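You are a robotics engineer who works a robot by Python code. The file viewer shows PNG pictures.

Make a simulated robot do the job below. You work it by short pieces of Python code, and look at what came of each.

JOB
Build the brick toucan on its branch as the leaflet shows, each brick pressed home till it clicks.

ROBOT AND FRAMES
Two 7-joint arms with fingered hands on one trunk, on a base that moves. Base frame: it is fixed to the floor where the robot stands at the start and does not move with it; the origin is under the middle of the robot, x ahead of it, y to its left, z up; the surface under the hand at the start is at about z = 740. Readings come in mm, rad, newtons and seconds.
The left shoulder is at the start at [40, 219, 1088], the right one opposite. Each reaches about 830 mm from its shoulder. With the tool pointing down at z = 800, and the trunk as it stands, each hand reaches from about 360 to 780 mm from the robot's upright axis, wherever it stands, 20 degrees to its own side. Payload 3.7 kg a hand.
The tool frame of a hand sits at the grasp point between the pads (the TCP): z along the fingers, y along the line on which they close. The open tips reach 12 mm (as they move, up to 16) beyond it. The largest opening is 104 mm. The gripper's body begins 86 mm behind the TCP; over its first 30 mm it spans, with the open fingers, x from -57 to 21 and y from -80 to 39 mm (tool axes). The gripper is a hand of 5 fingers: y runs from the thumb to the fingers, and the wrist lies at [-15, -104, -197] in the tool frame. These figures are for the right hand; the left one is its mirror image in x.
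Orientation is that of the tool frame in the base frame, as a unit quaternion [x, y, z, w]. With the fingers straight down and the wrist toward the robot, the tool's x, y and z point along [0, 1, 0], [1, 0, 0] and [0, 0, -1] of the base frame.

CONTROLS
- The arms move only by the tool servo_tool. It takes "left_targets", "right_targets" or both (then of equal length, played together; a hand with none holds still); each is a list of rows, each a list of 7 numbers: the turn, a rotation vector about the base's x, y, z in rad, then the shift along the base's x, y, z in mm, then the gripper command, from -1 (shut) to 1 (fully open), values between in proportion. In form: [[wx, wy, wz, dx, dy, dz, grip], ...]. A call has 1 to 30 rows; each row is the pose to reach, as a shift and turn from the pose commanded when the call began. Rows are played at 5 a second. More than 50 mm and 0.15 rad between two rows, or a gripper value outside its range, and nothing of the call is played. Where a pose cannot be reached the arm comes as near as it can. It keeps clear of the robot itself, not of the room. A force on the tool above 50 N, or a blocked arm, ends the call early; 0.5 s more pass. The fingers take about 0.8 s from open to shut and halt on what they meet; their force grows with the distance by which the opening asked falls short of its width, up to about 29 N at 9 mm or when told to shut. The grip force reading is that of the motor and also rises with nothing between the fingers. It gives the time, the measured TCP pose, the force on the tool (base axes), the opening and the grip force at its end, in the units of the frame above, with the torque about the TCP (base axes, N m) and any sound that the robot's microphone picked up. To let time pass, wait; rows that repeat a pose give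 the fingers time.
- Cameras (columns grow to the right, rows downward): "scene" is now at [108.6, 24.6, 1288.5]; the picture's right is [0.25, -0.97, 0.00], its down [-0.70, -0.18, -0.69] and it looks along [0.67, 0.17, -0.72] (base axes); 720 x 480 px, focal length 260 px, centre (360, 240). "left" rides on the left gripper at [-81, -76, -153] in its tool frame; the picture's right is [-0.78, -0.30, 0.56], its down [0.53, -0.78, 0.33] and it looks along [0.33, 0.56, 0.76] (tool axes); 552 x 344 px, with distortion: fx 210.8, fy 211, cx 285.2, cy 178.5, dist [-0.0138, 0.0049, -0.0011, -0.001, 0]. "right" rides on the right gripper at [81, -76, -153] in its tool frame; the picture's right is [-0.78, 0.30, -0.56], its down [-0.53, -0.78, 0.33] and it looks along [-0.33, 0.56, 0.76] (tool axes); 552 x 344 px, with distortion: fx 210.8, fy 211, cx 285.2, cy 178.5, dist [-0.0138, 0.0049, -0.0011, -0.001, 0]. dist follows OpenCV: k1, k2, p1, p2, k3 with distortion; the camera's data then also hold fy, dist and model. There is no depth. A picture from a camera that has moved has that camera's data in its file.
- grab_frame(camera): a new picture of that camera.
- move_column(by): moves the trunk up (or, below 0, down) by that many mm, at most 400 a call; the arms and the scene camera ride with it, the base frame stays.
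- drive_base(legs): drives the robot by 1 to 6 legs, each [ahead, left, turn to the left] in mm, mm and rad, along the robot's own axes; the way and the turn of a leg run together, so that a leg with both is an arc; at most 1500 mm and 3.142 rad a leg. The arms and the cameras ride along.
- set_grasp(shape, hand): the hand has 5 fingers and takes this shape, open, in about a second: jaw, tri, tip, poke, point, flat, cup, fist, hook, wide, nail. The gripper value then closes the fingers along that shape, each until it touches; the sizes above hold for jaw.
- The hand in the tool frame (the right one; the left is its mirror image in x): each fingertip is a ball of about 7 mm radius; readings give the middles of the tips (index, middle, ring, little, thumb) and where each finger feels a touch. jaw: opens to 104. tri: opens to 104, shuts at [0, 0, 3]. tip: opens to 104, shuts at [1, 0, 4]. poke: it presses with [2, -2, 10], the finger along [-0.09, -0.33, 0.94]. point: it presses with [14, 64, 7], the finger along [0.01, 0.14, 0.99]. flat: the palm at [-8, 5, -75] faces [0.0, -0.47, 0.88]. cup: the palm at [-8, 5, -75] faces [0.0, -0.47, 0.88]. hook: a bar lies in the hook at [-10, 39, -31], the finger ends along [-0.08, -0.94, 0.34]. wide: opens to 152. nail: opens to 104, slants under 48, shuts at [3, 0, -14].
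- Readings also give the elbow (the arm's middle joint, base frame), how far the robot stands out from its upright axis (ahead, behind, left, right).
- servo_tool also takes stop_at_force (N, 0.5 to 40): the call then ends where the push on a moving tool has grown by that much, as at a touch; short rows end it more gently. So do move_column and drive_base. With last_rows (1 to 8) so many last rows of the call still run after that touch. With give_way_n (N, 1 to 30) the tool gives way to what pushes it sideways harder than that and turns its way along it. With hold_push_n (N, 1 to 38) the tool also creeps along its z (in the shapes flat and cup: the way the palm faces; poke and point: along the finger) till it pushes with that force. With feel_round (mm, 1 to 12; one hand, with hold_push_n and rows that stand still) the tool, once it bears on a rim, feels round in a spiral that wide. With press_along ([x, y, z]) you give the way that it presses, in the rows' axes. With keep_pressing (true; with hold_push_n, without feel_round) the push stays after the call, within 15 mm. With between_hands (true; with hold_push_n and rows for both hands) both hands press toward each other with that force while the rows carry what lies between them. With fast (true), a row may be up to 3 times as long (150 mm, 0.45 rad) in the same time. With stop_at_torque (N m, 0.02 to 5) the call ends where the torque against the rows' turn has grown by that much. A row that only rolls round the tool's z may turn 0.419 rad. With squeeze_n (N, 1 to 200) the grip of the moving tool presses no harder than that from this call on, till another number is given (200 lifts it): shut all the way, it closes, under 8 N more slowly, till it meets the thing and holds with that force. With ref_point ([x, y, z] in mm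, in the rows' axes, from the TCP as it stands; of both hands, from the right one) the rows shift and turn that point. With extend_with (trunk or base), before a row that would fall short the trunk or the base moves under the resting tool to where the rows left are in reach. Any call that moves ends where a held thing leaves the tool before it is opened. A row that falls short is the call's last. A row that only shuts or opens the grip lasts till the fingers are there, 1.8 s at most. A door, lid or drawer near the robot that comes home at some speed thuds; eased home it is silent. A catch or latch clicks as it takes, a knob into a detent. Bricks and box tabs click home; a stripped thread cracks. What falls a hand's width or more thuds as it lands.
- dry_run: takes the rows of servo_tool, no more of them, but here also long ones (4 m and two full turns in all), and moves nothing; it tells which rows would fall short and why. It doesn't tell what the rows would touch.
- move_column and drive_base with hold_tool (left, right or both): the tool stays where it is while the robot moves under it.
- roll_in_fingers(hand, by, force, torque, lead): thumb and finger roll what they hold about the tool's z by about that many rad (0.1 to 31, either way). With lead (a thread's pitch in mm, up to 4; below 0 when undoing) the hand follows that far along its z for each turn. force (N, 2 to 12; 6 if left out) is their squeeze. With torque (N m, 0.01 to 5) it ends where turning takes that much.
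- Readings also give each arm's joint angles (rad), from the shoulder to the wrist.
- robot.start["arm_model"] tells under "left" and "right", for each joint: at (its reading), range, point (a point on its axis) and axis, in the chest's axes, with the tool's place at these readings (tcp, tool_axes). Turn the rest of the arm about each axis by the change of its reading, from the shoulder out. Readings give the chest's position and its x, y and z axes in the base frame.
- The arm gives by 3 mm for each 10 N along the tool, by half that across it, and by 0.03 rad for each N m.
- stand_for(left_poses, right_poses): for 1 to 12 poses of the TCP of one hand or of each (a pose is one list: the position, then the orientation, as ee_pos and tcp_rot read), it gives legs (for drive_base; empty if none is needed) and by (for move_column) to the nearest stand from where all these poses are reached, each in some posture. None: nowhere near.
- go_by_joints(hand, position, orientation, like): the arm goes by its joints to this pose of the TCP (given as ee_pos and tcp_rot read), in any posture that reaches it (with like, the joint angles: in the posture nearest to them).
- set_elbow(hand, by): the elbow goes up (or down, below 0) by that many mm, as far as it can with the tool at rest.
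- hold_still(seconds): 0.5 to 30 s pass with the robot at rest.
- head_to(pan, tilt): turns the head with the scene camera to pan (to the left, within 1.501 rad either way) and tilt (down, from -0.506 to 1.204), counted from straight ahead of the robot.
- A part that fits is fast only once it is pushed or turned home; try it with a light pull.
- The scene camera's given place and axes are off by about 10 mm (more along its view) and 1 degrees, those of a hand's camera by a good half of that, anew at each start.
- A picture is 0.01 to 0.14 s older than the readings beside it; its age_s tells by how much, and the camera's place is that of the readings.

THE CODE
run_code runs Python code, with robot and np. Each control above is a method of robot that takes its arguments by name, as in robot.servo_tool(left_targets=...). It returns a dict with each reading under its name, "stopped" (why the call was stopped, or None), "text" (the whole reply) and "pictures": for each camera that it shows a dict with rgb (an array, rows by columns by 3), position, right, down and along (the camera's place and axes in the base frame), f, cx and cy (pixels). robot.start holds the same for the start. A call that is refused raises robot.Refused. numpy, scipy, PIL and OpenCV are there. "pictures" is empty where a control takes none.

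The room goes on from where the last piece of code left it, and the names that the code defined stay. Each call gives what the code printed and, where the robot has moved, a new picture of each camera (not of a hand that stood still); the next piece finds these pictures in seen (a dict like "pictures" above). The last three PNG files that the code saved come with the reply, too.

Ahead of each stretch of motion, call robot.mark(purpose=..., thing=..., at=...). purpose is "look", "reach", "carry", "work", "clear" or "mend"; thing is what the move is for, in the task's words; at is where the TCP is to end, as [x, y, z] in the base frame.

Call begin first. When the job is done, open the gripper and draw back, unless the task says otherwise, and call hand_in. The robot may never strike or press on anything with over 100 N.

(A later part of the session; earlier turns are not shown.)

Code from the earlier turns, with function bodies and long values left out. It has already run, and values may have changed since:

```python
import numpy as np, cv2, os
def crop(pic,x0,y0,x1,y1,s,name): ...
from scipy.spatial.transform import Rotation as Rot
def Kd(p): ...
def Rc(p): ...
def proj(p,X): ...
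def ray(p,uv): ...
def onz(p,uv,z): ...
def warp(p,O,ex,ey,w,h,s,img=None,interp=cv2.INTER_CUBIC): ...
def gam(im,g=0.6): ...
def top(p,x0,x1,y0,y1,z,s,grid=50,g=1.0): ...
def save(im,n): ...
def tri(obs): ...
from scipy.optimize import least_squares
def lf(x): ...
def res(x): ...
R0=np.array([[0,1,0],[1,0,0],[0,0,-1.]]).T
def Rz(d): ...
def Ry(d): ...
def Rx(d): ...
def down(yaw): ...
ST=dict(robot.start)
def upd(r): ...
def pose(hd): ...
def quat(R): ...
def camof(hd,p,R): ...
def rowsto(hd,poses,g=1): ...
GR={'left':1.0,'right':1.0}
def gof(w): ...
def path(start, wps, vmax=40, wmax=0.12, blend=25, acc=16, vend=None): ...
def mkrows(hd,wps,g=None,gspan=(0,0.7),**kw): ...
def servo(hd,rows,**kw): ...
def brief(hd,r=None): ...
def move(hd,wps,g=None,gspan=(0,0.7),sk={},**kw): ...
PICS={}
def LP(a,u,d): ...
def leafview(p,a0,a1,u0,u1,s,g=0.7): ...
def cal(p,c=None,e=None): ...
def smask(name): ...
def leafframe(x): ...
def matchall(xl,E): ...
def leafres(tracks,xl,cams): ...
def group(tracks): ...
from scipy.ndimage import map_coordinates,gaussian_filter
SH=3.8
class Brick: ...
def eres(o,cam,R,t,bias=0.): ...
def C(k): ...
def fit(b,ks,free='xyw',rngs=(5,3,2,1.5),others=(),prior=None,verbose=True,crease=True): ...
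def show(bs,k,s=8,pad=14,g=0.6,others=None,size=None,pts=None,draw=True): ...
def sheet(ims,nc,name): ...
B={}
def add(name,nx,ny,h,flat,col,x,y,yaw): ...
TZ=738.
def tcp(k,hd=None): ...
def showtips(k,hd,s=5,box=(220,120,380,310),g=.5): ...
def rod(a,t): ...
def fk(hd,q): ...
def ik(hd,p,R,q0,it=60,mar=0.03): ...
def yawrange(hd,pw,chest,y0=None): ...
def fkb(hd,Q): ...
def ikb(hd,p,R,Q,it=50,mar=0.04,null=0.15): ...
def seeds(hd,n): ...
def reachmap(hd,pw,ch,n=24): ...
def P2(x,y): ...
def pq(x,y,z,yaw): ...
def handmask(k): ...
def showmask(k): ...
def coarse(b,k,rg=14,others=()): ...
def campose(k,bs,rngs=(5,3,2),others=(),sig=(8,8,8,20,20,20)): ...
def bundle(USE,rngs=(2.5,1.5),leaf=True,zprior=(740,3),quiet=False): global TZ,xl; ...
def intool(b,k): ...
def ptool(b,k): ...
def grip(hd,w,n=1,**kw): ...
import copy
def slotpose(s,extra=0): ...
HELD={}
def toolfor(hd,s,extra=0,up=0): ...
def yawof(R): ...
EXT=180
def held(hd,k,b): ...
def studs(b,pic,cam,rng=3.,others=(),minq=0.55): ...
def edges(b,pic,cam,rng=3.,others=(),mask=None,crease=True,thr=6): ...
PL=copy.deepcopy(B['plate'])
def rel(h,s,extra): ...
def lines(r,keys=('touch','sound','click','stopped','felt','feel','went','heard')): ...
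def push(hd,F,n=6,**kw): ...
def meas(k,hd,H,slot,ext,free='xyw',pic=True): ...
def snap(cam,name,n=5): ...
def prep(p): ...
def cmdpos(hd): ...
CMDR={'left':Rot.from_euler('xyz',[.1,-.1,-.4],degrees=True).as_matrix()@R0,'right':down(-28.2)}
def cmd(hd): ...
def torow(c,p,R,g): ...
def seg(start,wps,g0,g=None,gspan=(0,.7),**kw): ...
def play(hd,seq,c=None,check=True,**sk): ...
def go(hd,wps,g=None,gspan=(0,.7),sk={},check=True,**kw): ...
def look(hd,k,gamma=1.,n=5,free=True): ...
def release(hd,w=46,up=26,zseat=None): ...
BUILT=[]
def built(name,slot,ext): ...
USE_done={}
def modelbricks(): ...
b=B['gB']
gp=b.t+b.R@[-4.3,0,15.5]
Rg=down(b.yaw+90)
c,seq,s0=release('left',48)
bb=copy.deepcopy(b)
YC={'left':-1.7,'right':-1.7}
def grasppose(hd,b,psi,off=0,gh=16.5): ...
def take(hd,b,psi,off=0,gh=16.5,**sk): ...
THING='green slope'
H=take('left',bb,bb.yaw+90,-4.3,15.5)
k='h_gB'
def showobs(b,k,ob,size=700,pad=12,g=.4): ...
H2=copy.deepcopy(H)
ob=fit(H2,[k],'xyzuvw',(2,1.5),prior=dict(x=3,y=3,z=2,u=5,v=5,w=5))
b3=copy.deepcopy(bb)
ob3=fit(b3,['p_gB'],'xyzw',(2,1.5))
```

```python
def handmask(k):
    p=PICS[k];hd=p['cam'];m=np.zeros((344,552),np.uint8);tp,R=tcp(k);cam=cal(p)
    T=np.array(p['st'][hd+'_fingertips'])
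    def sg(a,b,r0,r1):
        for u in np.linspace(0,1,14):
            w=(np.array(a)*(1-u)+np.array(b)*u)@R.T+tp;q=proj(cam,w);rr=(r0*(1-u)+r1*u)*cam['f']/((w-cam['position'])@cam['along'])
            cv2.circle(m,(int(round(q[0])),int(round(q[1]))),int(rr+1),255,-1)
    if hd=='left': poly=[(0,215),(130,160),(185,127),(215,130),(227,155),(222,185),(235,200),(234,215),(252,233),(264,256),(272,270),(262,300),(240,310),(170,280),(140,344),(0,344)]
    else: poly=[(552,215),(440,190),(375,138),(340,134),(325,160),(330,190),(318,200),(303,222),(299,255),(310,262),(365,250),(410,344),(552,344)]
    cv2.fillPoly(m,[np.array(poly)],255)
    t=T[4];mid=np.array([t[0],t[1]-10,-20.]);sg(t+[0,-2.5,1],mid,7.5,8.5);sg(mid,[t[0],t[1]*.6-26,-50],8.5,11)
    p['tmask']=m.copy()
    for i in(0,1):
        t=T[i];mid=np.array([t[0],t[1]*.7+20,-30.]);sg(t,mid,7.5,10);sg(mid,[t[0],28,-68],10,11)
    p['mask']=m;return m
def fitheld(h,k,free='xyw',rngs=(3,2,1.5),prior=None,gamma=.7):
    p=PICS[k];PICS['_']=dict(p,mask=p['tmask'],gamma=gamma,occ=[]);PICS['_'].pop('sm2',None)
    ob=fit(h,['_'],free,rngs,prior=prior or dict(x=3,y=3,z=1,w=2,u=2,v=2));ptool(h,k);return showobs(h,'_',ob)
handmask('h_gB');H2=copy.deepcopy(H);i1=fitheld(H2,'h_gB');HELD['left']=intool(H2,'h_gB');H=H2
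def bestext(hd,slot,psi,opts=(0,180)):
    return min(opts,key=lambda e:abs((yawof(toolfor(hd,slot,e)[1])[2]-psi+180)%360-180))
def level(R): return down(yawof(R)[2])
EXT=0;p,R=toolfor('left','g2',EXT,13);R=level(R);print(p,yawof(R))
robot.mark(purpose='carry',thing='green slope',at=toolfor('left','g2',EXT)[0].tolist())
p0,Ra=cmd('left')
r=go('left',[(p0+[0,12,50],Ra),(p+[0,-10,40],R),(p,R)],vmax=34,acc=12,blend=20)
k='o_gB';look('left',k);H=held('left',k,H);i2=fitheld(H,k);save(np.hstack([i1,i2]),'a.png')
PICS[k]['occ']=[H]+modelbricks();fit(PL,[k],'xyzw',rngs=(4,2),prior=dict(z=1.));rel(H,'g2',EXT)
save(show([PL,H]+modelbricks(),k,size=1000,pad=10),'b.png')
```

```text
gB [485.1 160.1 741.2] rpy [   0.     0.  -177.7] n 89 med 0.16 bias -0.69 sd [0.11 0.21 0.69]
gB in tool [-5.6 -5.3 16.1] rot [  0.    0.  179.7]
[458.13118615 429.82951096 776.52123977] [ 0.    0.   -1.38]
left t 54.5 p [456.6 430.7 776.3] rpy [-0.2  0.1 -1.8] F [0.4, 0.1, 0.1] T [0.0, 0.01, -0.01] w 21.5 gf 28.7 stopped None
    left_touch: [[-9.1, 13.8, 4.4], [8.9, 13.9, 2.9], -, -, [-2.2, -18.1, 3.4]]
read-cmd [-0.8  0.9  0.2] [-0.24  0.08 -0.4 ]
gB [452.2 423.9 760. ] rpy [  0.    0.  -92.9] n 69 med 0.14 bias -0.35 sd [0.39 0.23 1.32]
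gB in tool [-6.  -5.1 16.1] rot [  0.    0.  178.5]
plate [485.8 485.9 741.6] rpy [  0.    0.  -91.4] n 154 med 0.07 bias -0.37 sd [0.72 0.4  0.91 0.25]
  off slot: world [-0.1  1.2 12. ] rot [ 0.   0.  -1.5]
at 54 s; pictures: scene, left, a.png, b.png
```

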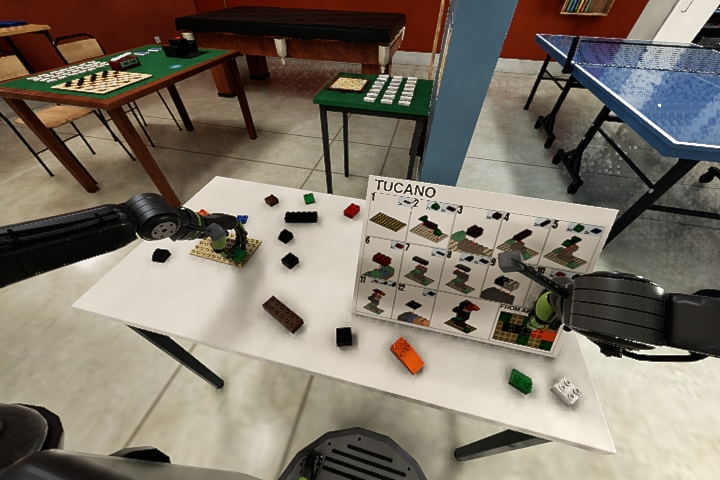

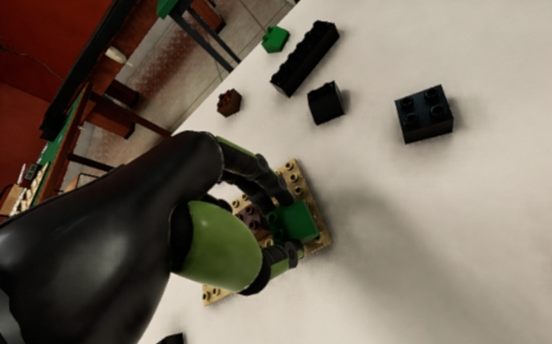

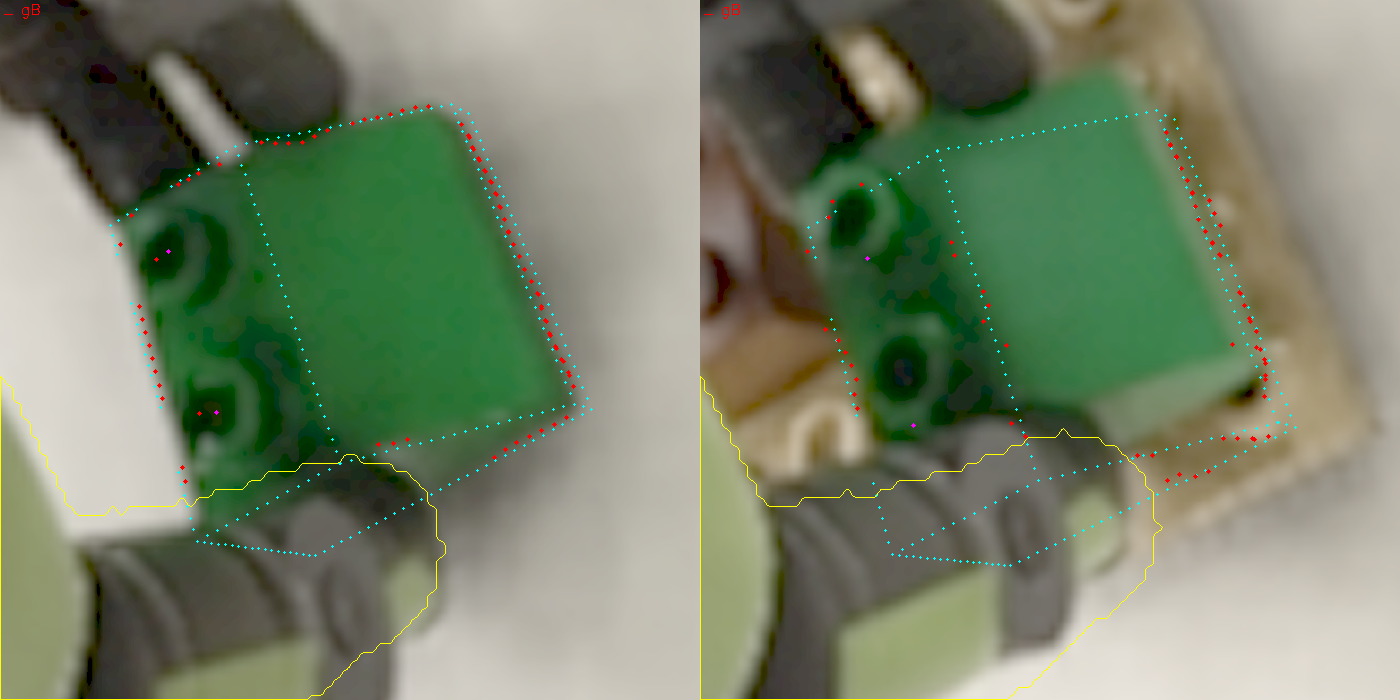

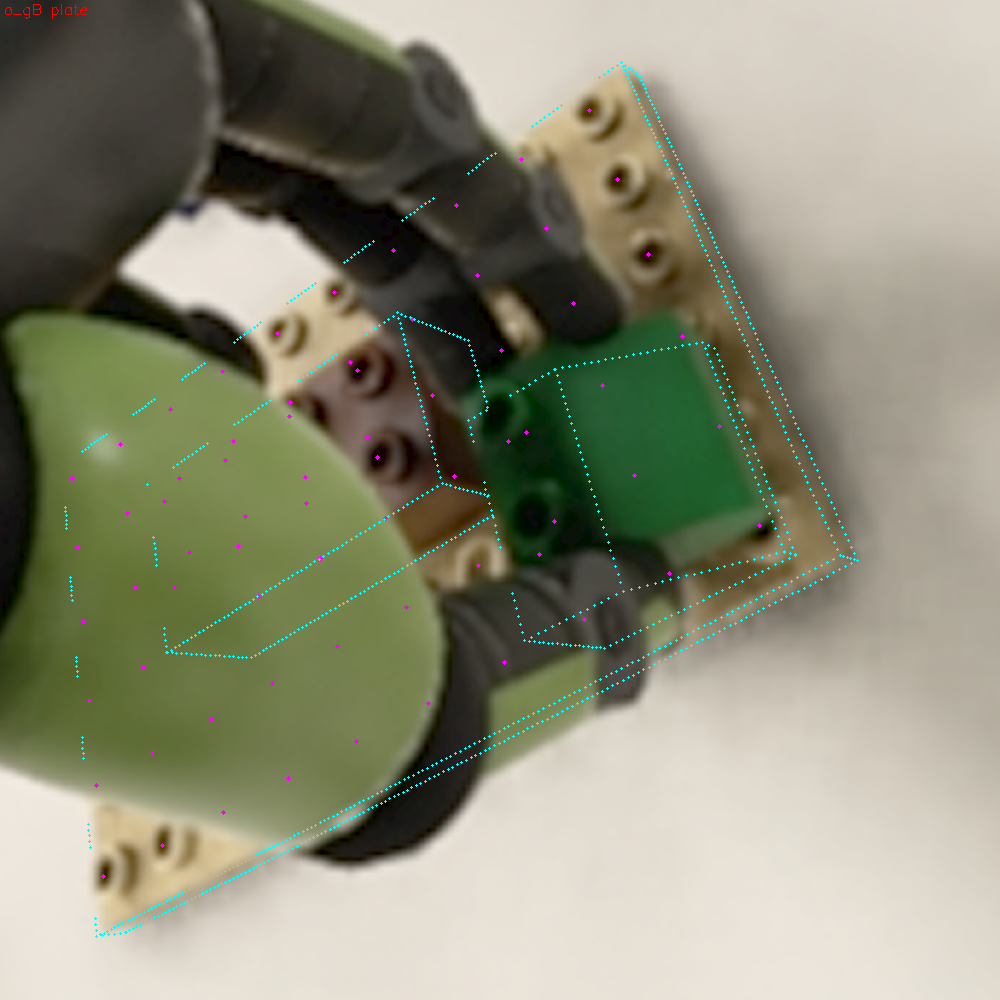

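```python
def touchy(hd):
    t=[a for a in ST[hd+'_touch']];f=[a[1] for a in t[:2] if isinstance(a,(list,tuple,np.ndarray))];return (np.mean(f)+t[4][1])/2
print(ST['left_touch'],touchy('left'))
def hover(hd,k,h,slot,ext,free='xyw',coarse_=True,zp=1.):
    Rt,tt=HELD[hd];HELD[hd]=(Rt,np.array([tt[0],YC[hd],tt[2]]) if coarse_ else tt);h=held(hd,k,h)
    i1=fitheld(h,k,free,(3,2,1.5));HELD[hd]=intool(h,k)
    fitmodel(k,[h],zp=zp);rel(h,slot,ext)
    save(np.hstack([i1,show([PL,h]+modelbricks(),k,size=700,pad=6)]),'a.png');return h
def fitmodel(ks,occ=(),rngs=(3,2,1.5),zp=1.,free='xyzw'):
    ks=[ks] if isinstance(ks,str) else ks;R_,t_=PL.R.copy(),PL.t.copy();t_[2]=TZ;idx=['xyzuvw'.index(c) for c in free];x=np.zeros(len(idx)+1)
    pw=np.array([dict(x=10,y=10,z=zp,u=.3,v=.3,w=5)[c] for c in free]+[.3])
    def ps(x):
        v=np.zeros(6);v[idx]=x[:-1];return Rot.from_rotvec(np.radians(v[3:])).as_matrix()@R_,t_+v[:3]
    for rg in rngs:
        bs=[PL]+modelbricks();obs=[]
        for k in ks:
            PICS[k]['occ']=[]
            for b in bs:
                o=edges(b,PICS[k],C(k),rg,bs+list(occ))
                if o is not None and len(o['X']): o=dict(o,X=(o['X']@b.R.T+b.t-PL.t)@PL.R);obs.append((C(k),o))
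        def f(x):
            R,t=ps(x);return np.r_[np.concatenate([eres(o,c,R,t,x[-1]) for c,o in obs])/.5,x/pw]
        r=least_squares(f,x,loss='cauchy',f_scale=max(1,rg/2));x=r.x;PL.R,PL.t=ps(x)
    print('model',PL.t.round(1),Rot.from_matrix(PL.R).as_euler('xyz',degrees=True).round(1),'n',len(r.fun),'med',round(np.median(abs(r.fun))*.5,2),'sd',np.sqrt(np.diag(np.linalg.pinv(r.jac.T@r.jac))).round(2))
H=hover('left','o_gB',H,'g2',EXT)
H2=copy.deepcopy(H);_=fitheld(H2,'o_gB','xyzuvw',(2,1.5),prior=dict(x=3,y=3,z=2,u=4,v=4,w=3))
```

```text
[[-9.1, 13.8, 4.4], [8.9, 13.9, 2.9], None, None, [-2.2, -18.1, 3.4]] -2.125
gB [456.  423.9 760. ] rpy [  0.    0.  -93.5] n 80 med 0.17 bias -0.07 sd [0.24 0.2  0.98]
gB in tool [-5.8 -1.3 16.1] rot [  0.    0.  177.9]
model [485.9 485.9 741.1] [  0.    0.  -91.2] n 166 med 0.05 sd [0.49 0.31 0.76 0.24 0.21]
  off slot: world [ 3.4  1.3 12.6] rot [ 0.   0.  -2.3]
gB [455.2 424.3 760.2] rpy [ -3.3   1.6 -91.7] n 81 med 0.19 bias -0.12 sd [0.71 0.7  1.5  1.64 2.43 1.68]
gB in tool [-5.5 -2.1 16. ] rot [ -3.3   1.6 179.7]
at 54 s; pictures: a.png
```

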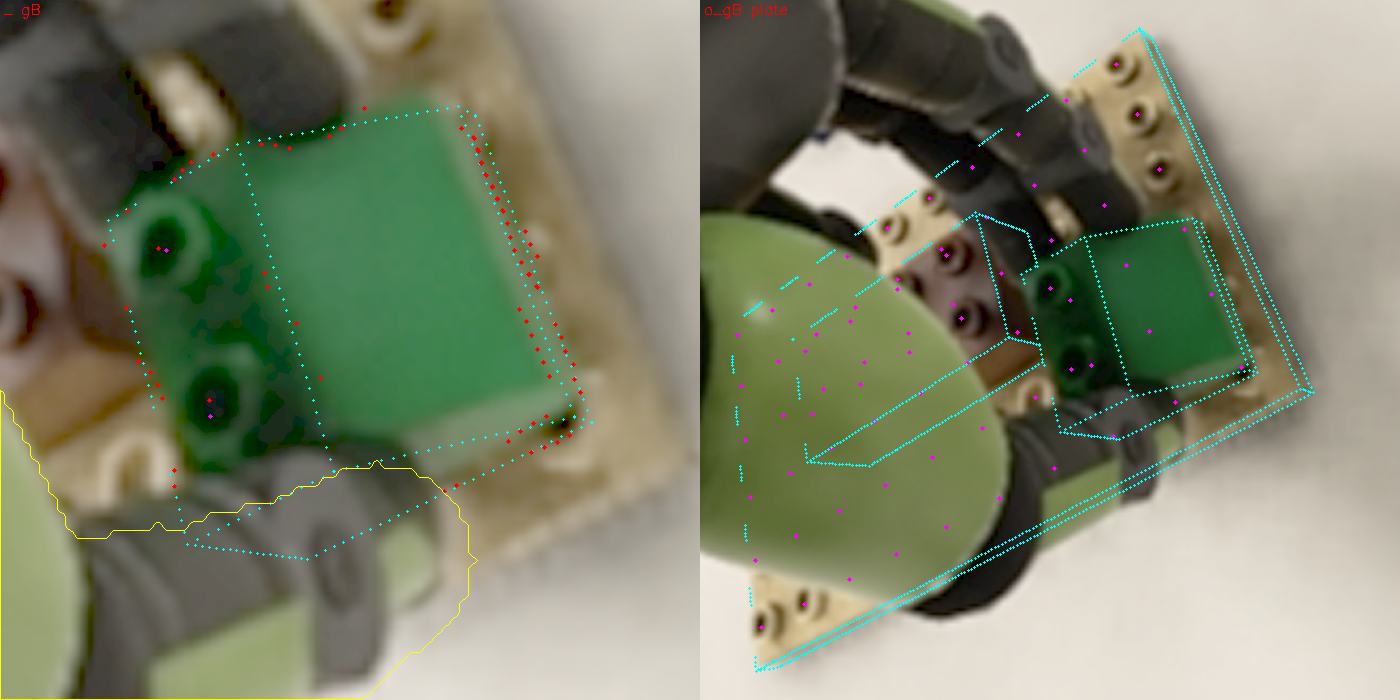

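```python
def searchpose(h,k,sig=(1.5,1.2,1.0,3,5,2.5),gamma=.7,mask='tmask',it=14,N=400,cap=25.,pw=.6,seed=0,others=()):
    # cross-entropy search, offsets in tool axes about the grip centre
    p=PICS[k];cam=C(k);tp,TR=tcp(k);im=gaussian_filter(255*((p['rgbf']+2)/257)**gamma,(.6,.6,0));gy,gx=np.gradient(im,axis=(0,1));m=p[mask]
    lg=gaussian_filter(np.log(p['rgbf'].mean(2)+6),.4)
    X,T,K=h.samples(cam,others,margin=1.5);uv=proj(cam,X@h.R.T+h.t).round().astype(int);ok=m[uv[:,1].clip(0,343),uv[:,0].clip(0,551)]==0;X,T,K=X[ok],T[ok],K[ok]
    Sx=np.c_[h.studs,np.full(len(h.studs),h.h+SH)];uv=proj(cam,Sx@h.R.T+h.t).round().astype(int);md=cv2.dilate(m,np.ones((7,7),np.uint8));Sx=Sx[md[uv[:,1].clip(0,343),uv[:,0].clip(0,551)]==0]
    an=np.linspace(0,2*np.pi,8,endpoint=False);ring=np.c_[np.cos(an),np.sin(an),0*an]
    Si=(Sx[:,None]+ring*1.5).reshape(-1,3);So=(Sx[:,None]+ring*4.0).reshape(-1,3);cen=tp+TR@[0,-2,3.5];sig=np.array(sig,float)
    def poses(V):
        dR=Rot.from_rotvec(np.radians(V[:,3:])@TR.T).as_matrix();return dR@h.R,np.einsum('nij,j->ni',dR,h.t-cen)+cen+V[:,:3]@TR.T
    def smp(I,q): return map_coordinates(I,[q[...,1],q[...,0]],order=1,mode='nearest')
    def score(V):
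        Rs,ts=poses(V);pr=lambda Y:proj(cam,np.einsum('nij,mj->nmi',Rs,Y)+ts[:,None])
        q=pr(X);tn=pr(X+T*.5)-q;tn/=np.linalg.norm(tn,axis=2,keepdims=True);nr=np.stack([-tn[...,1],tn[...,0]],-1)
        ce=pr(np.array([[0,0,h.h/2]]));nr*=np.sign(((q-ce)*nr).sum(-1))[...,None];q=q-nr*(.25*(K>0))[None,:,None]
        g=np.sqrt(sum((smp(gx[...,c],q)*nr[...,0]+smp(gy[...,c],q)*nr[...,1])**2 for c in range(3)))
        s=np.log1p(g/cap*3).sum(1)
        if len(Sx) and h.col!='k': s=s+(smp(lg,pr(So)).reshape(len(V),-1,8).mean(2)-smp(lg,pr(Si)).reshape(len(V),-1,8).mean(2)).clip(-1,.6).sum(1)*20
        return s-pw*((V/sig)**2).sum(1)
    r_=np.random.RandomState(seed);mu=np.zeros(6);Cv=np.diag((sig*1.3)**2)
    for i in range(it):
        V=r_.multivariate_normal(mu,Cv,N*(5 if i==0 else 1));s=score(V);el=V[np.argsort(-s)[:40]];Cv=.7*((el-mu).T@(el-mu))/40+.3*Cv if i>1 else np.cov(el.T)*1.3;mu=el.mean(0)
    Rs,ts=poses(mu[None]);h.R,h.t=Rs[0],ts[0];print('search',mu.round(1),'score',score(mu[None]).round(1),score(np.zeros((1,6))).round(1),end=' ');ptool(h,k)
    return h
ims=[]
for sd in range(2):
    HELD['left']=(np.diag([1,-1,-1])@Rz(180),np.array([-5.3,-1.9,16.1]))
    H2=searchpose(held('left','o_gB',H),'o_gB',seed=sd);ims.append(show([H2],'o_gB',size=700,pad=12,g=.45))
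save(np.hstack(ims),'a.png')
```

```text
search [-0.6  1.9 -0.   2.9  1.4 -2.4] score [82.8] [130.7] gB in tool [-5.6 -0.4 16.2] rot [  -2.9    1.5 -177.7]
search [-0.6  1.9 -0.   2.9  1.4 -2.3] score [82.9] [130.7] gB in tool [-5.6 -0.4 16.2] rot [  -2.9    1.4 -177.7]
at 54 s; pictures: a.png
```

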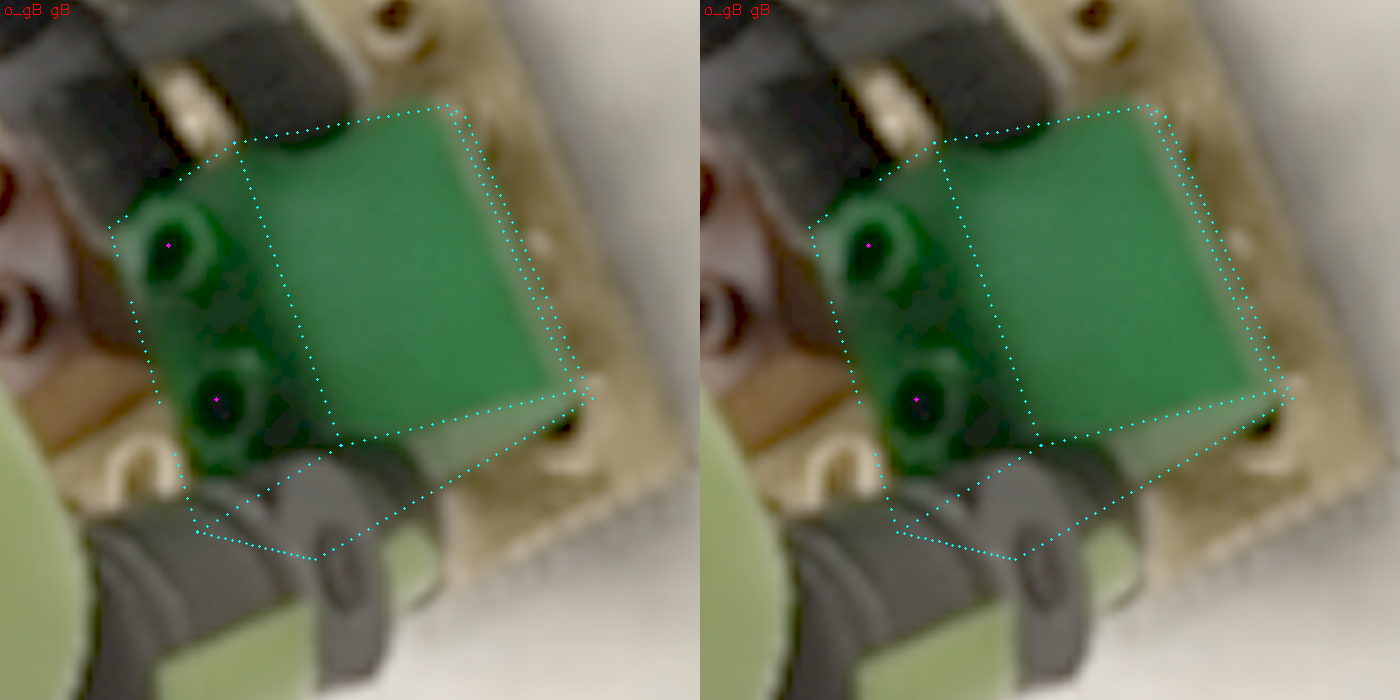

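```python
for LIP in(3.6,4.8,5.6,6.4,7.2):
    H.build();HELD['left']=(np.diag([1,-1,-1])@Rz(180),np.array([-5.3,-1.9,16.1]))
    print(LIP,end=' ');H2=searchpose(held('left','o_gB',H),'o_gB',it=10)
LIP=6.0
for b in list(B.values())+[H,bb]: b.build()
H2=searchpose(held('left','o_gB',H),'o_gB')
save(np.hstack([show([H2],'o_gB',size=500,pad=8,g=.45),show([bb],'p_gB',size=500,pad=8,g=.45),show([B['gB']],'g_br24',size=500,pad=5,g=.45)]),'a.png')
save(leafview(PICS['leaf2'],20,85,90,130,20,0.6),'b.png')
```

```text
3.6 search [-0.6  1.9 -0.   2.9  1.3 -2.3] score [83.] [130.7] gB in tool [-5.6 -0.4 16.2] rot [  -2.9    1.4 -177.7]
4.8 search [ 0.3  1.9  0.4  2.3  0.2 -2.3] score [99.8] [135.8] gB in tool [-5.  -0.3 16.6] rot [  -2.3    0.3 -177.7]
5.6 search [ 0.1  1.8  0.4  2.2  0.5 -2.3] score [100.6] [135.3] gB in tool [-5.1 -0.4 16.5] rot [  -2.2    0.5 -177.7]
6.4 search [-0.1  1.8  0.3  2.   1.9 -2.4] score [100.8] [138.2] gB in tool [-5.  -0.4 16.6] rot [  -2.     1.9 -177.6]
7.2 search [-0.2  1.7  0.3  1.6  2.6 -2.2] score [95.7] [138.] gB in tool [-4.9 -0.3 16.6] rot [  -1.5    2.7 -177.8]
search [ 0.   1.8  0.4  2.   1.5 -2.5] score [103.2] [138.] gB in tool [-5.  -0.3 16.6] rot [  -2.     1.5 -177.5]
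at 54 s; pictures: a.png, b.png
```

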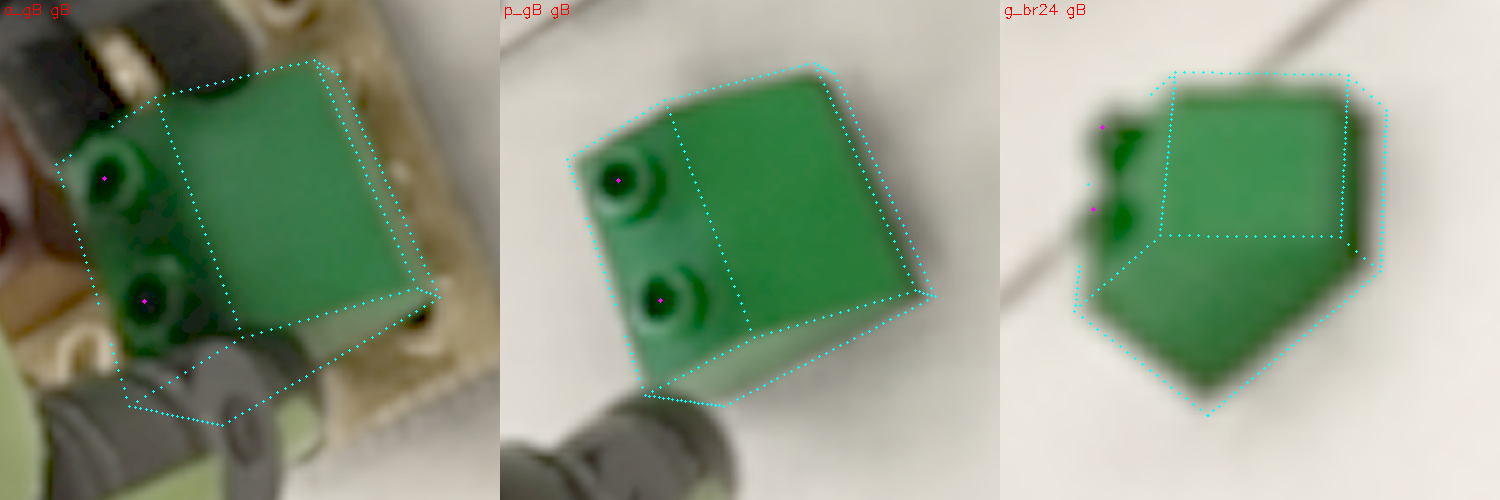

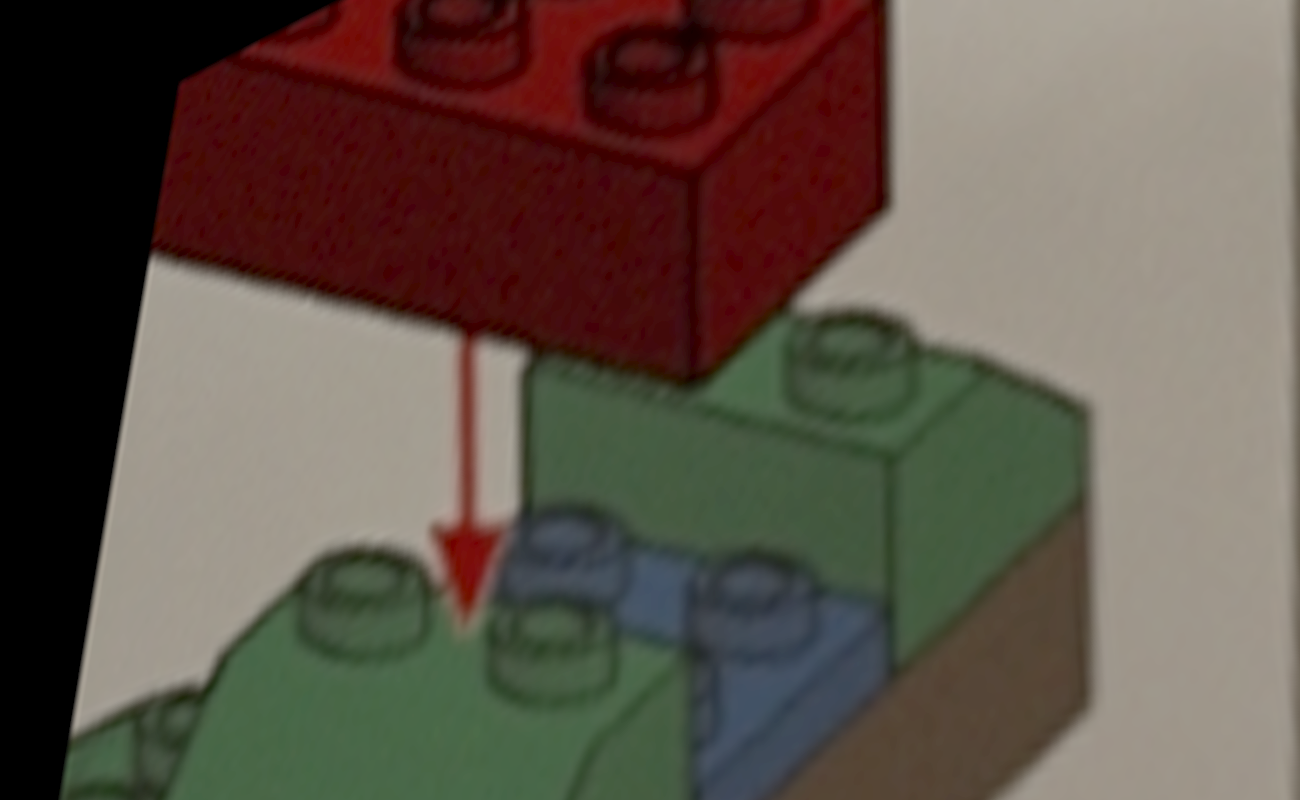

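```python
LIP=7.0;SH=4.0
for b in list(B.values())+[H,bb,PL]: b.build()
def hover(hd,k,h,slot,ext,sig=(1.5,1.2,.6,1.5,2.5,2.),zp=1.,recentre=True):
    Rt,tt=HELD[hd]
    if recentre: HELD[hd]=(Rt,np.array([tt[0],YC[hd],tt[2]]))
    h=searchpose(held(hd,k,h),k,sig);HELD[hd]=intool(h,k)
    fitmodel(k,[h],zp=zp);rel(h,slot,ext)
    save(np.hstack([show([h],k,size=700,pad=12,g=.45),show([PL,h]+modelbricks(),k,size=700,pad=6)]),'a.png');return h
def seatpose(hd,slot,ext,tiltf=.5):
    Rt,tt=HELD[hd];Rw,tw=slotpose(slot,ext);Rf=Rw@Rt.T;Rl=level(Rf)
    R=Rot.from_rotvec(Rot.from_matrix(Rf@Rl.T).as_rotvec()*tiltf).as_matrix()@Rl
    return tw-R@tt,R
def press(hd,slot,ext,F,tiltf=.5,n=7,above=7,corr=(0,0,0),**kw):
    p,R=seatpose(hd,slot,ext,tiltf);p=p+corr;print('seat',p.round(1),yawof(R));c=cmd(hd)
    robot.mark(purpose='work',thing=THING,at=p.tolist())
    mid=np.array([p[0],p[1],max(p[2]+above,(c[0][2]+p[2]+above)/2)])
    r=play(hd,seg(c,[(mid,R),(p+[0,0,above-2],R)],GR[hd],vmax=6,acc=4,wmax=.03,blend=2),c,stop_at_force=6)
    if r is None or r['stopped']: return r
    r=servo(hd,[[0,0,0,0,0,0,GR[hd]]]*n,hold_push_n=F,**kw);brief(hd);lines(r,('touch','heard','went'));print('above seat',round(pose(hd)[0][2]-p[2],1));return r
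HELD['left']=(np.diag([1,-1,-1])@Rz(180),np.array([-5.3,-1.9,16.1]))
H=hover('left','o_gB',H,'g2',EXT)
r=press('left','g2',EXT,14)
```

```text
search [-0.2  1.6  0.2  1.1  2.1 -1.8] score [100.4] [137.] gB in tool [-5.  -0.2 16.5] rot [  -1.1    2.1 -178.2]
model [486.  485.9 741. ] [  0.    0.  -91.3] n 163 med 0.05 sd [0.5  0.32 0.78 0.24 0.2 ]
  off slot: world [ 4.5  2.1 12.3] rot [2.1 1.  1.7]
seat [452.9 428.  763.8] [-1.03 -0.56 -3.06]
left t 55.5 p [453.3 429.  769.2] rpy [-1.1 -0.4 -3.1] F [-0.1, 0.2, 0.2] T [-0.05, 0.0, 0.0] w 21.5 gf 29.2 stopped None
    left_touch: [[-8.9, 14.3, 3.8], [10.8, 14.8, 3.4], -, -, [-0.5, -16.9, 2.7]]
left t 57.2 p [453.5 427.5 767.2] rpy [-1.  -0.8 -3.2] F [-1.6, 0.4, 15.8] T [-0.03, 0.13, 0.0] w 22.0 gf 28.6 stopped None
    left_touch: [[-7.7, 14.0, 4.1], [9.5, 14.1, 3.8], -, -, [0.1, -17.6, 3.2]]
above seat 3.4
at 57 s; pictures: scene, left, a.png
```

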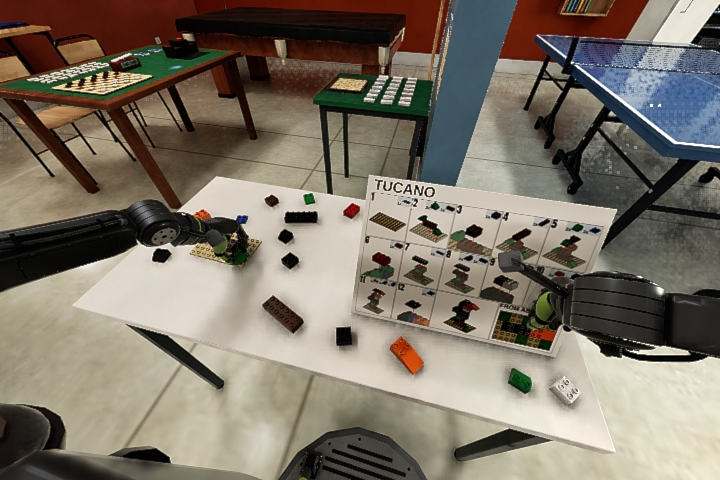

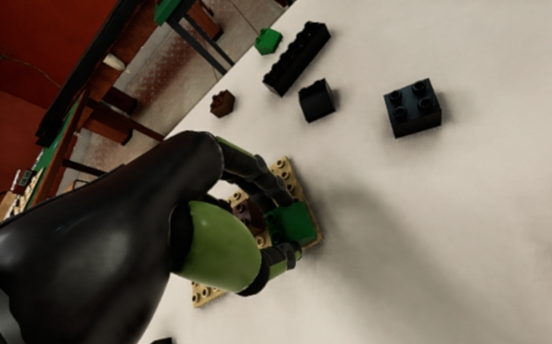

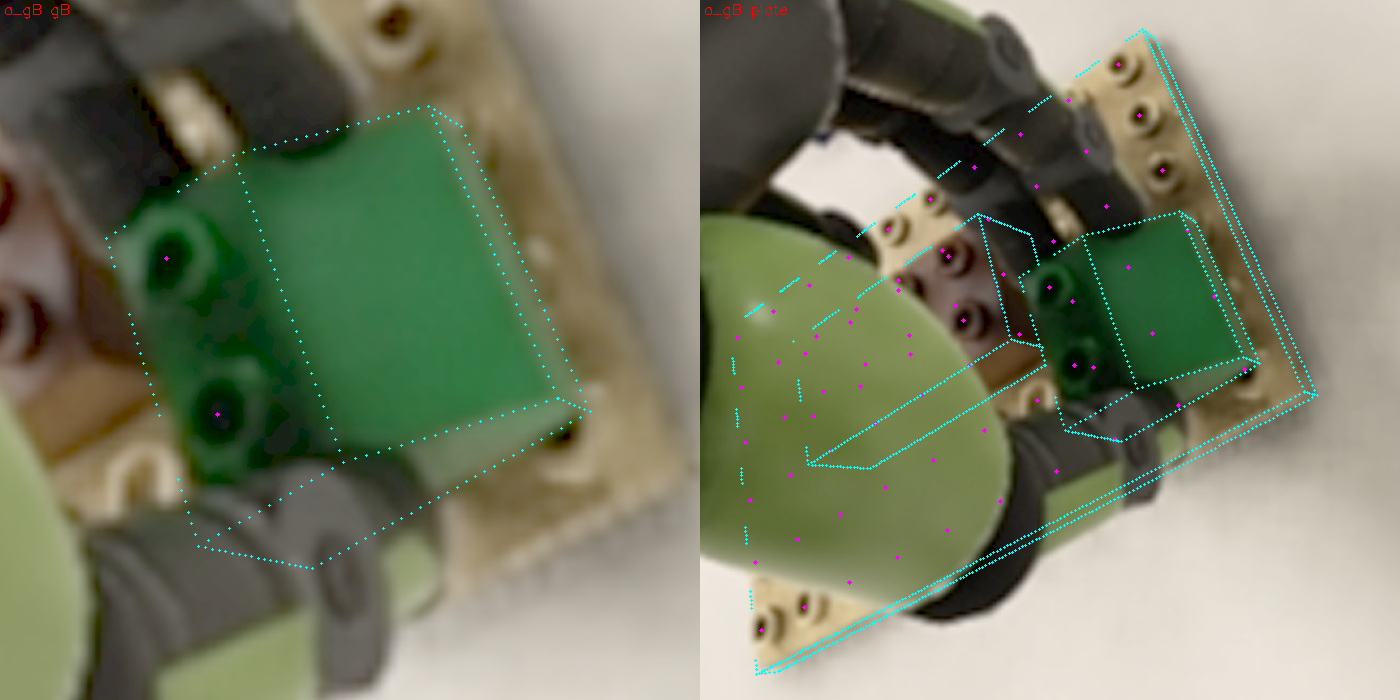

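```python
k='t_gB';look('left',k,free=False)
H=hover('left',k,H,'g2',EXT,recentre=False)
```

```text
search [ 0.6 -1.5  0.   1.4 -0.9  2.7] score [137.3] [147.] gB in tool [-4.7 -2.2 16.5] rot [ -2.5   1.2 179.1]
model [484.2 486.3 740.4] [  0.    0.  -91.6] n 167 med 0.03 sd [0.25 0.26 0.34 0.15 0.22]
  off slot: world [ 0.8 -0.6  4. ] rot [ 0.3  1.7 -2.4]
at 57 s; pictures: a.png
```

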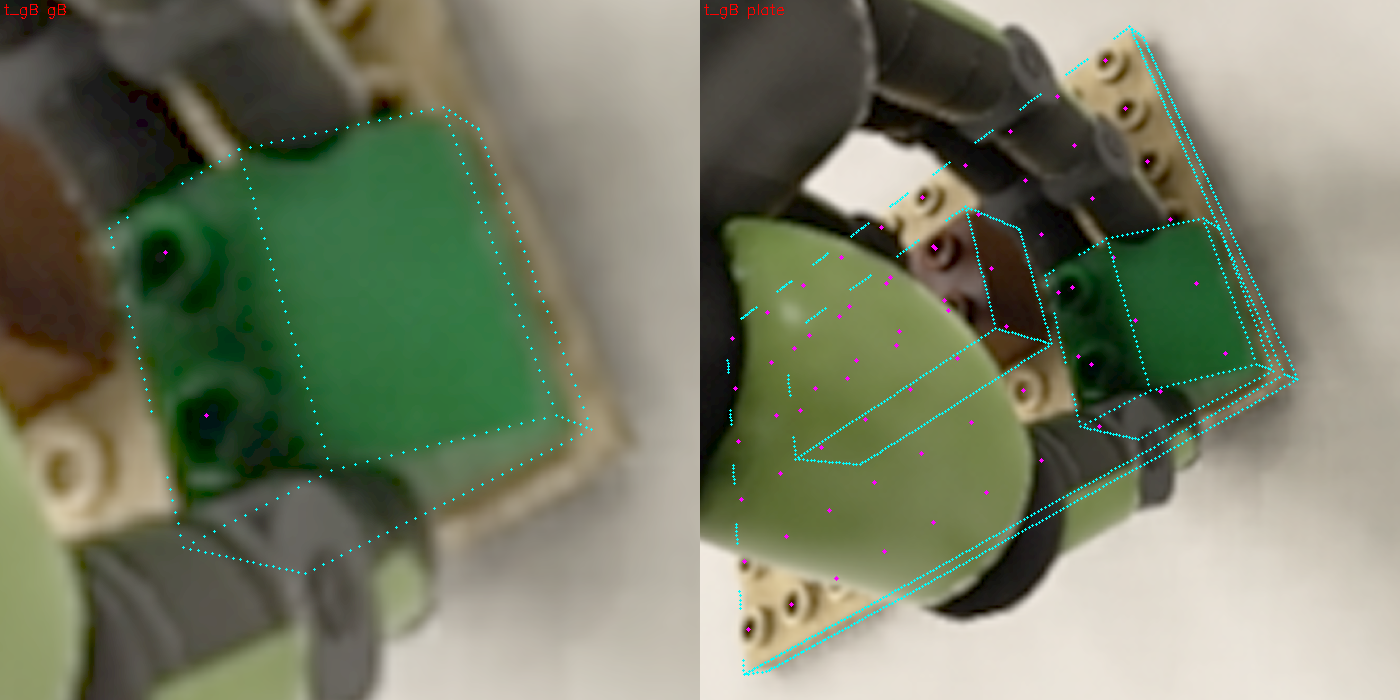

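```python
r=push('left',24,6)
k='t2_gB';look('left',k,free=False)
H=hover('left',k,H,'g2',EXT,recentre=False)
```

```text
left t 58.6 p [455.3 427.6 767.5] rpy [-0.9 -1.2 -2.7] F [-1.9, 2.2, 22.2] T [-0.02, 0.13, 0.02] w 22.0 gf 28.9 stopped None
    left_touch: [[-9.4, 12.9, 4.8], [9.7, 13.6, 2.1], -, -, [0.4, -18.2, 3.4]]
search [ 0.1 -1.9 -0.1  1.7 -0.   0.4] score [111.9] [142.1] gB in tool [-4.6 -4.5 16.3] rot [ -4.2   1.1 178.6]
model [485.4 486.9 740.2] [  0.    0.  -91.6] n 167 med 0.03 sd [0.28 0.31 0.35 0.17 0.22]
  off slot: world [-0.8 -1.   4.6] rot [ 0.3  3.  -2.5]
at 59 s; pictures: scene, a.png
```

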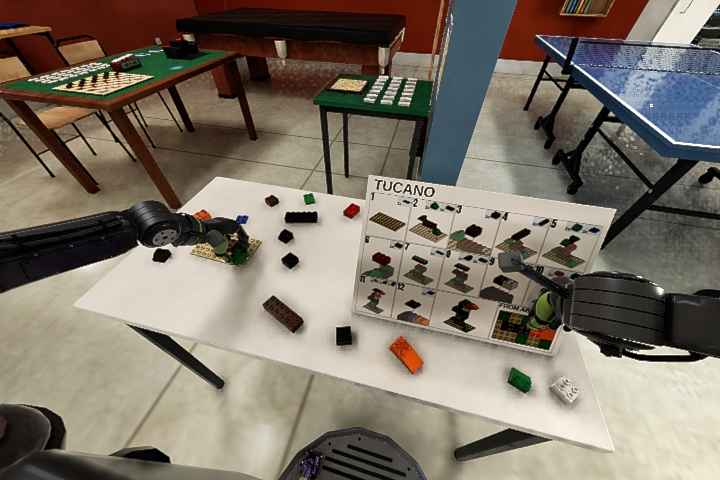

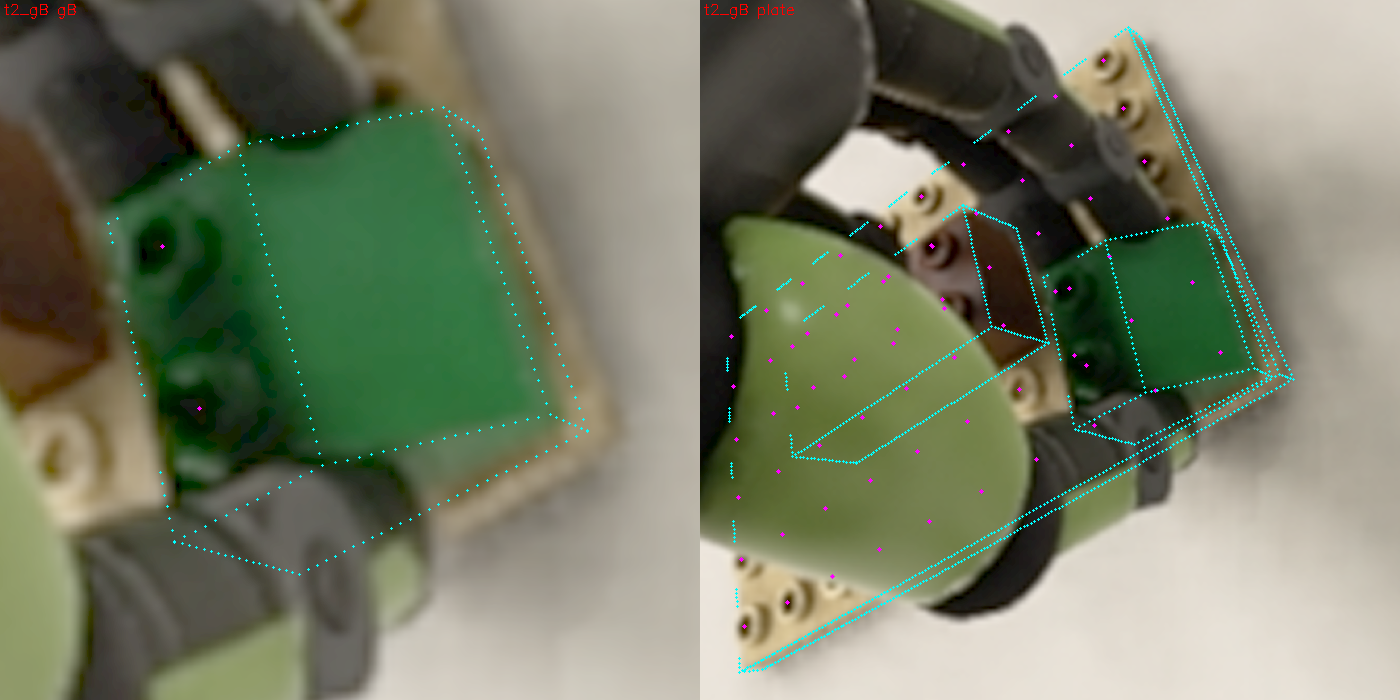

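```python
def flatfit(k,h,slot,ext,dz=4.0):
    fitmodel(k,[h],zp=1.);h=copy.deepcopy(h);Rw,tw=slotpose(slot,ext);h.R=Rw;h.t=tw+[0,0,dz]
    tp,TR=tcp(k);h=searchpose(h,k,(1.5,1.5,.02,.02,.02,2.5),pw=.3);rel(h,slot,ext);return h,show([h],k,size=700,pad=12,g=.45)
o=[flatfit(k,H,'g2',EXT) for k in('t_gB','t2_gB')]
save(np.hstack([a[1] for a in o]),'a.png');print(cmd('left')[0])
```

```text
model [484.2 486.3 740.4] [  0.    0.  -91.6] n 167 med 0.03 sd [0.25 0.27 0.34 0.15 0.22]
search [-0.6  1.3 -0.   0.   0.   2.6] score [106.9] [136.9] gB in tool [-4.7 -1.9 16.5] rot [ -0.8   1.  179. ]
  off slot: world [ 1.1 -0.7  4. ] rot [ 0.  -0.  -2.6]
model [485.4 486.9 740.2] [  0.    0.  -91.6] n 167 med 0.03 sd [0.28 0.31 0.35 0.17 0.22]
search [-0.7  0.8 -0.   0.  -0.   2.1] score [119.7] [131.4] gB in tool [-4.3 -3.1 16.9] rot [ -1.1   1.  179. ]
  off slot: world [ 0.7 -0.7  4. ] rot [ 0.  -0.  -2.1]
[453.59018328 427.91084248 751.6329799 ]
at 59 s; pictures: scene, a.png
```

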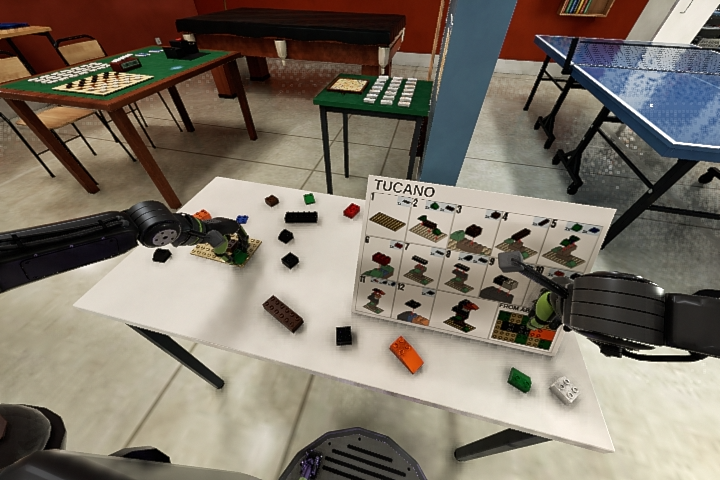

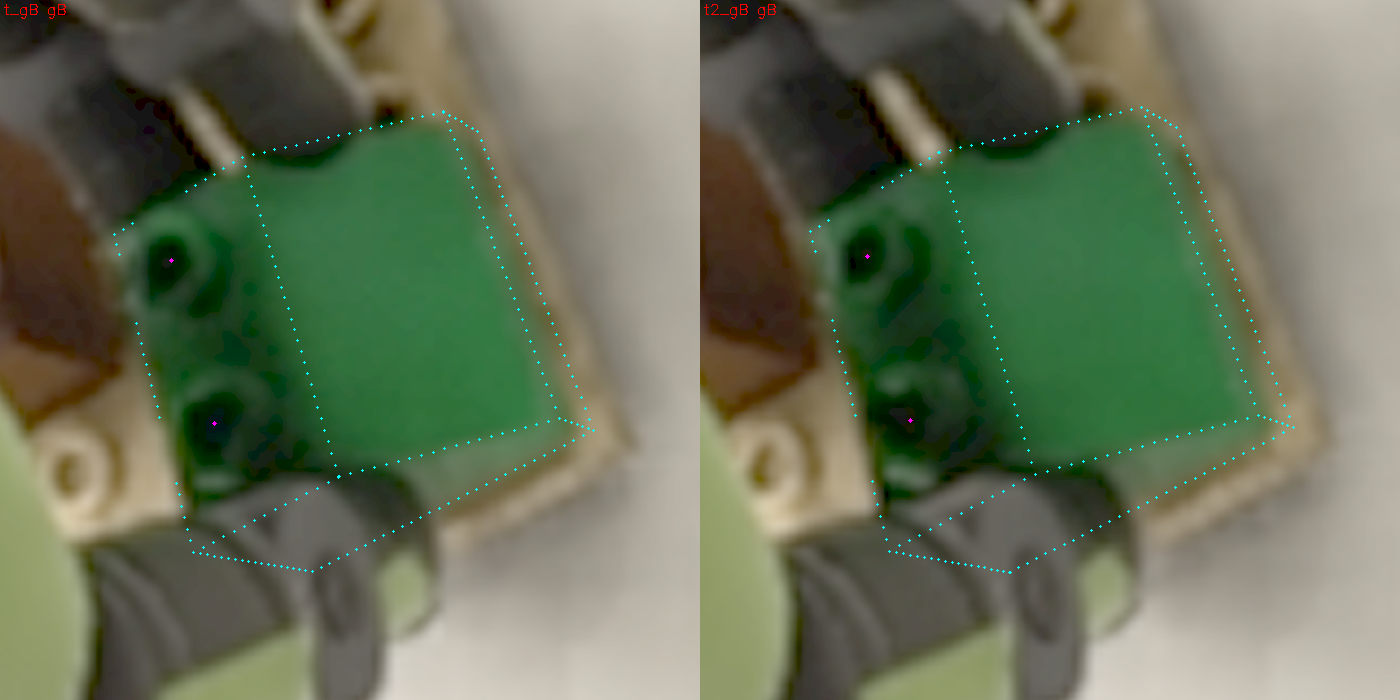

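```python
c=cmd('left');R=down(-1.0);p=np.array([c[0][0]-.9,c[0][1]+.7,768.8])
robot.mark(purpose='mend',thing='green slope',at=[p[0],p[1],764.])
r=play('left',[((c[0]+p)/2,c[1],-1),(np.r_[c[0][:2],768.8],c[1],-1),(p,R,-1),(p,R,-1)],c)
k='t3_gB';look('left',k)
H=hover('left',k,H,'g2',EXT,sig=(1.5,1.5,.5,1,1,2),recentre=False)
```

```text
left t 59.5 p [454.  428.2 769.5] rpy [-0.2 -0.  -1. ] F [-1.1, -0.3, -0.5] T [0.03, -0.01, -0.01] w 21.7 gf 29.0 stopped None
    left_touch: [[-8.9, 12.6, 4.5], [9.3, 13.8, 3.2], -, -, [0.5, -18.3, 2.7]]
read-cmd [ 0.7 -0.2  0.6] [-0.16  0.    0.03]
search [-2.1 -0.8  0.2 -0.2 -0.2  0.4] score [96.8] [143.] gB in tool [-6.7 -5.4 16.6] rot [ -4.    0.9 178.2]
model [484.1 486.1 739.7] [  0.    0.  -91.9] n 166 med 0.03 sd [0.67 0.42 0.89 0.32 0.25]
  off slot: world [-2.2 -1.4  6.2] rot [ 1.   3.9 -0.8]
at 60 s; pictures: scene, a.png
```

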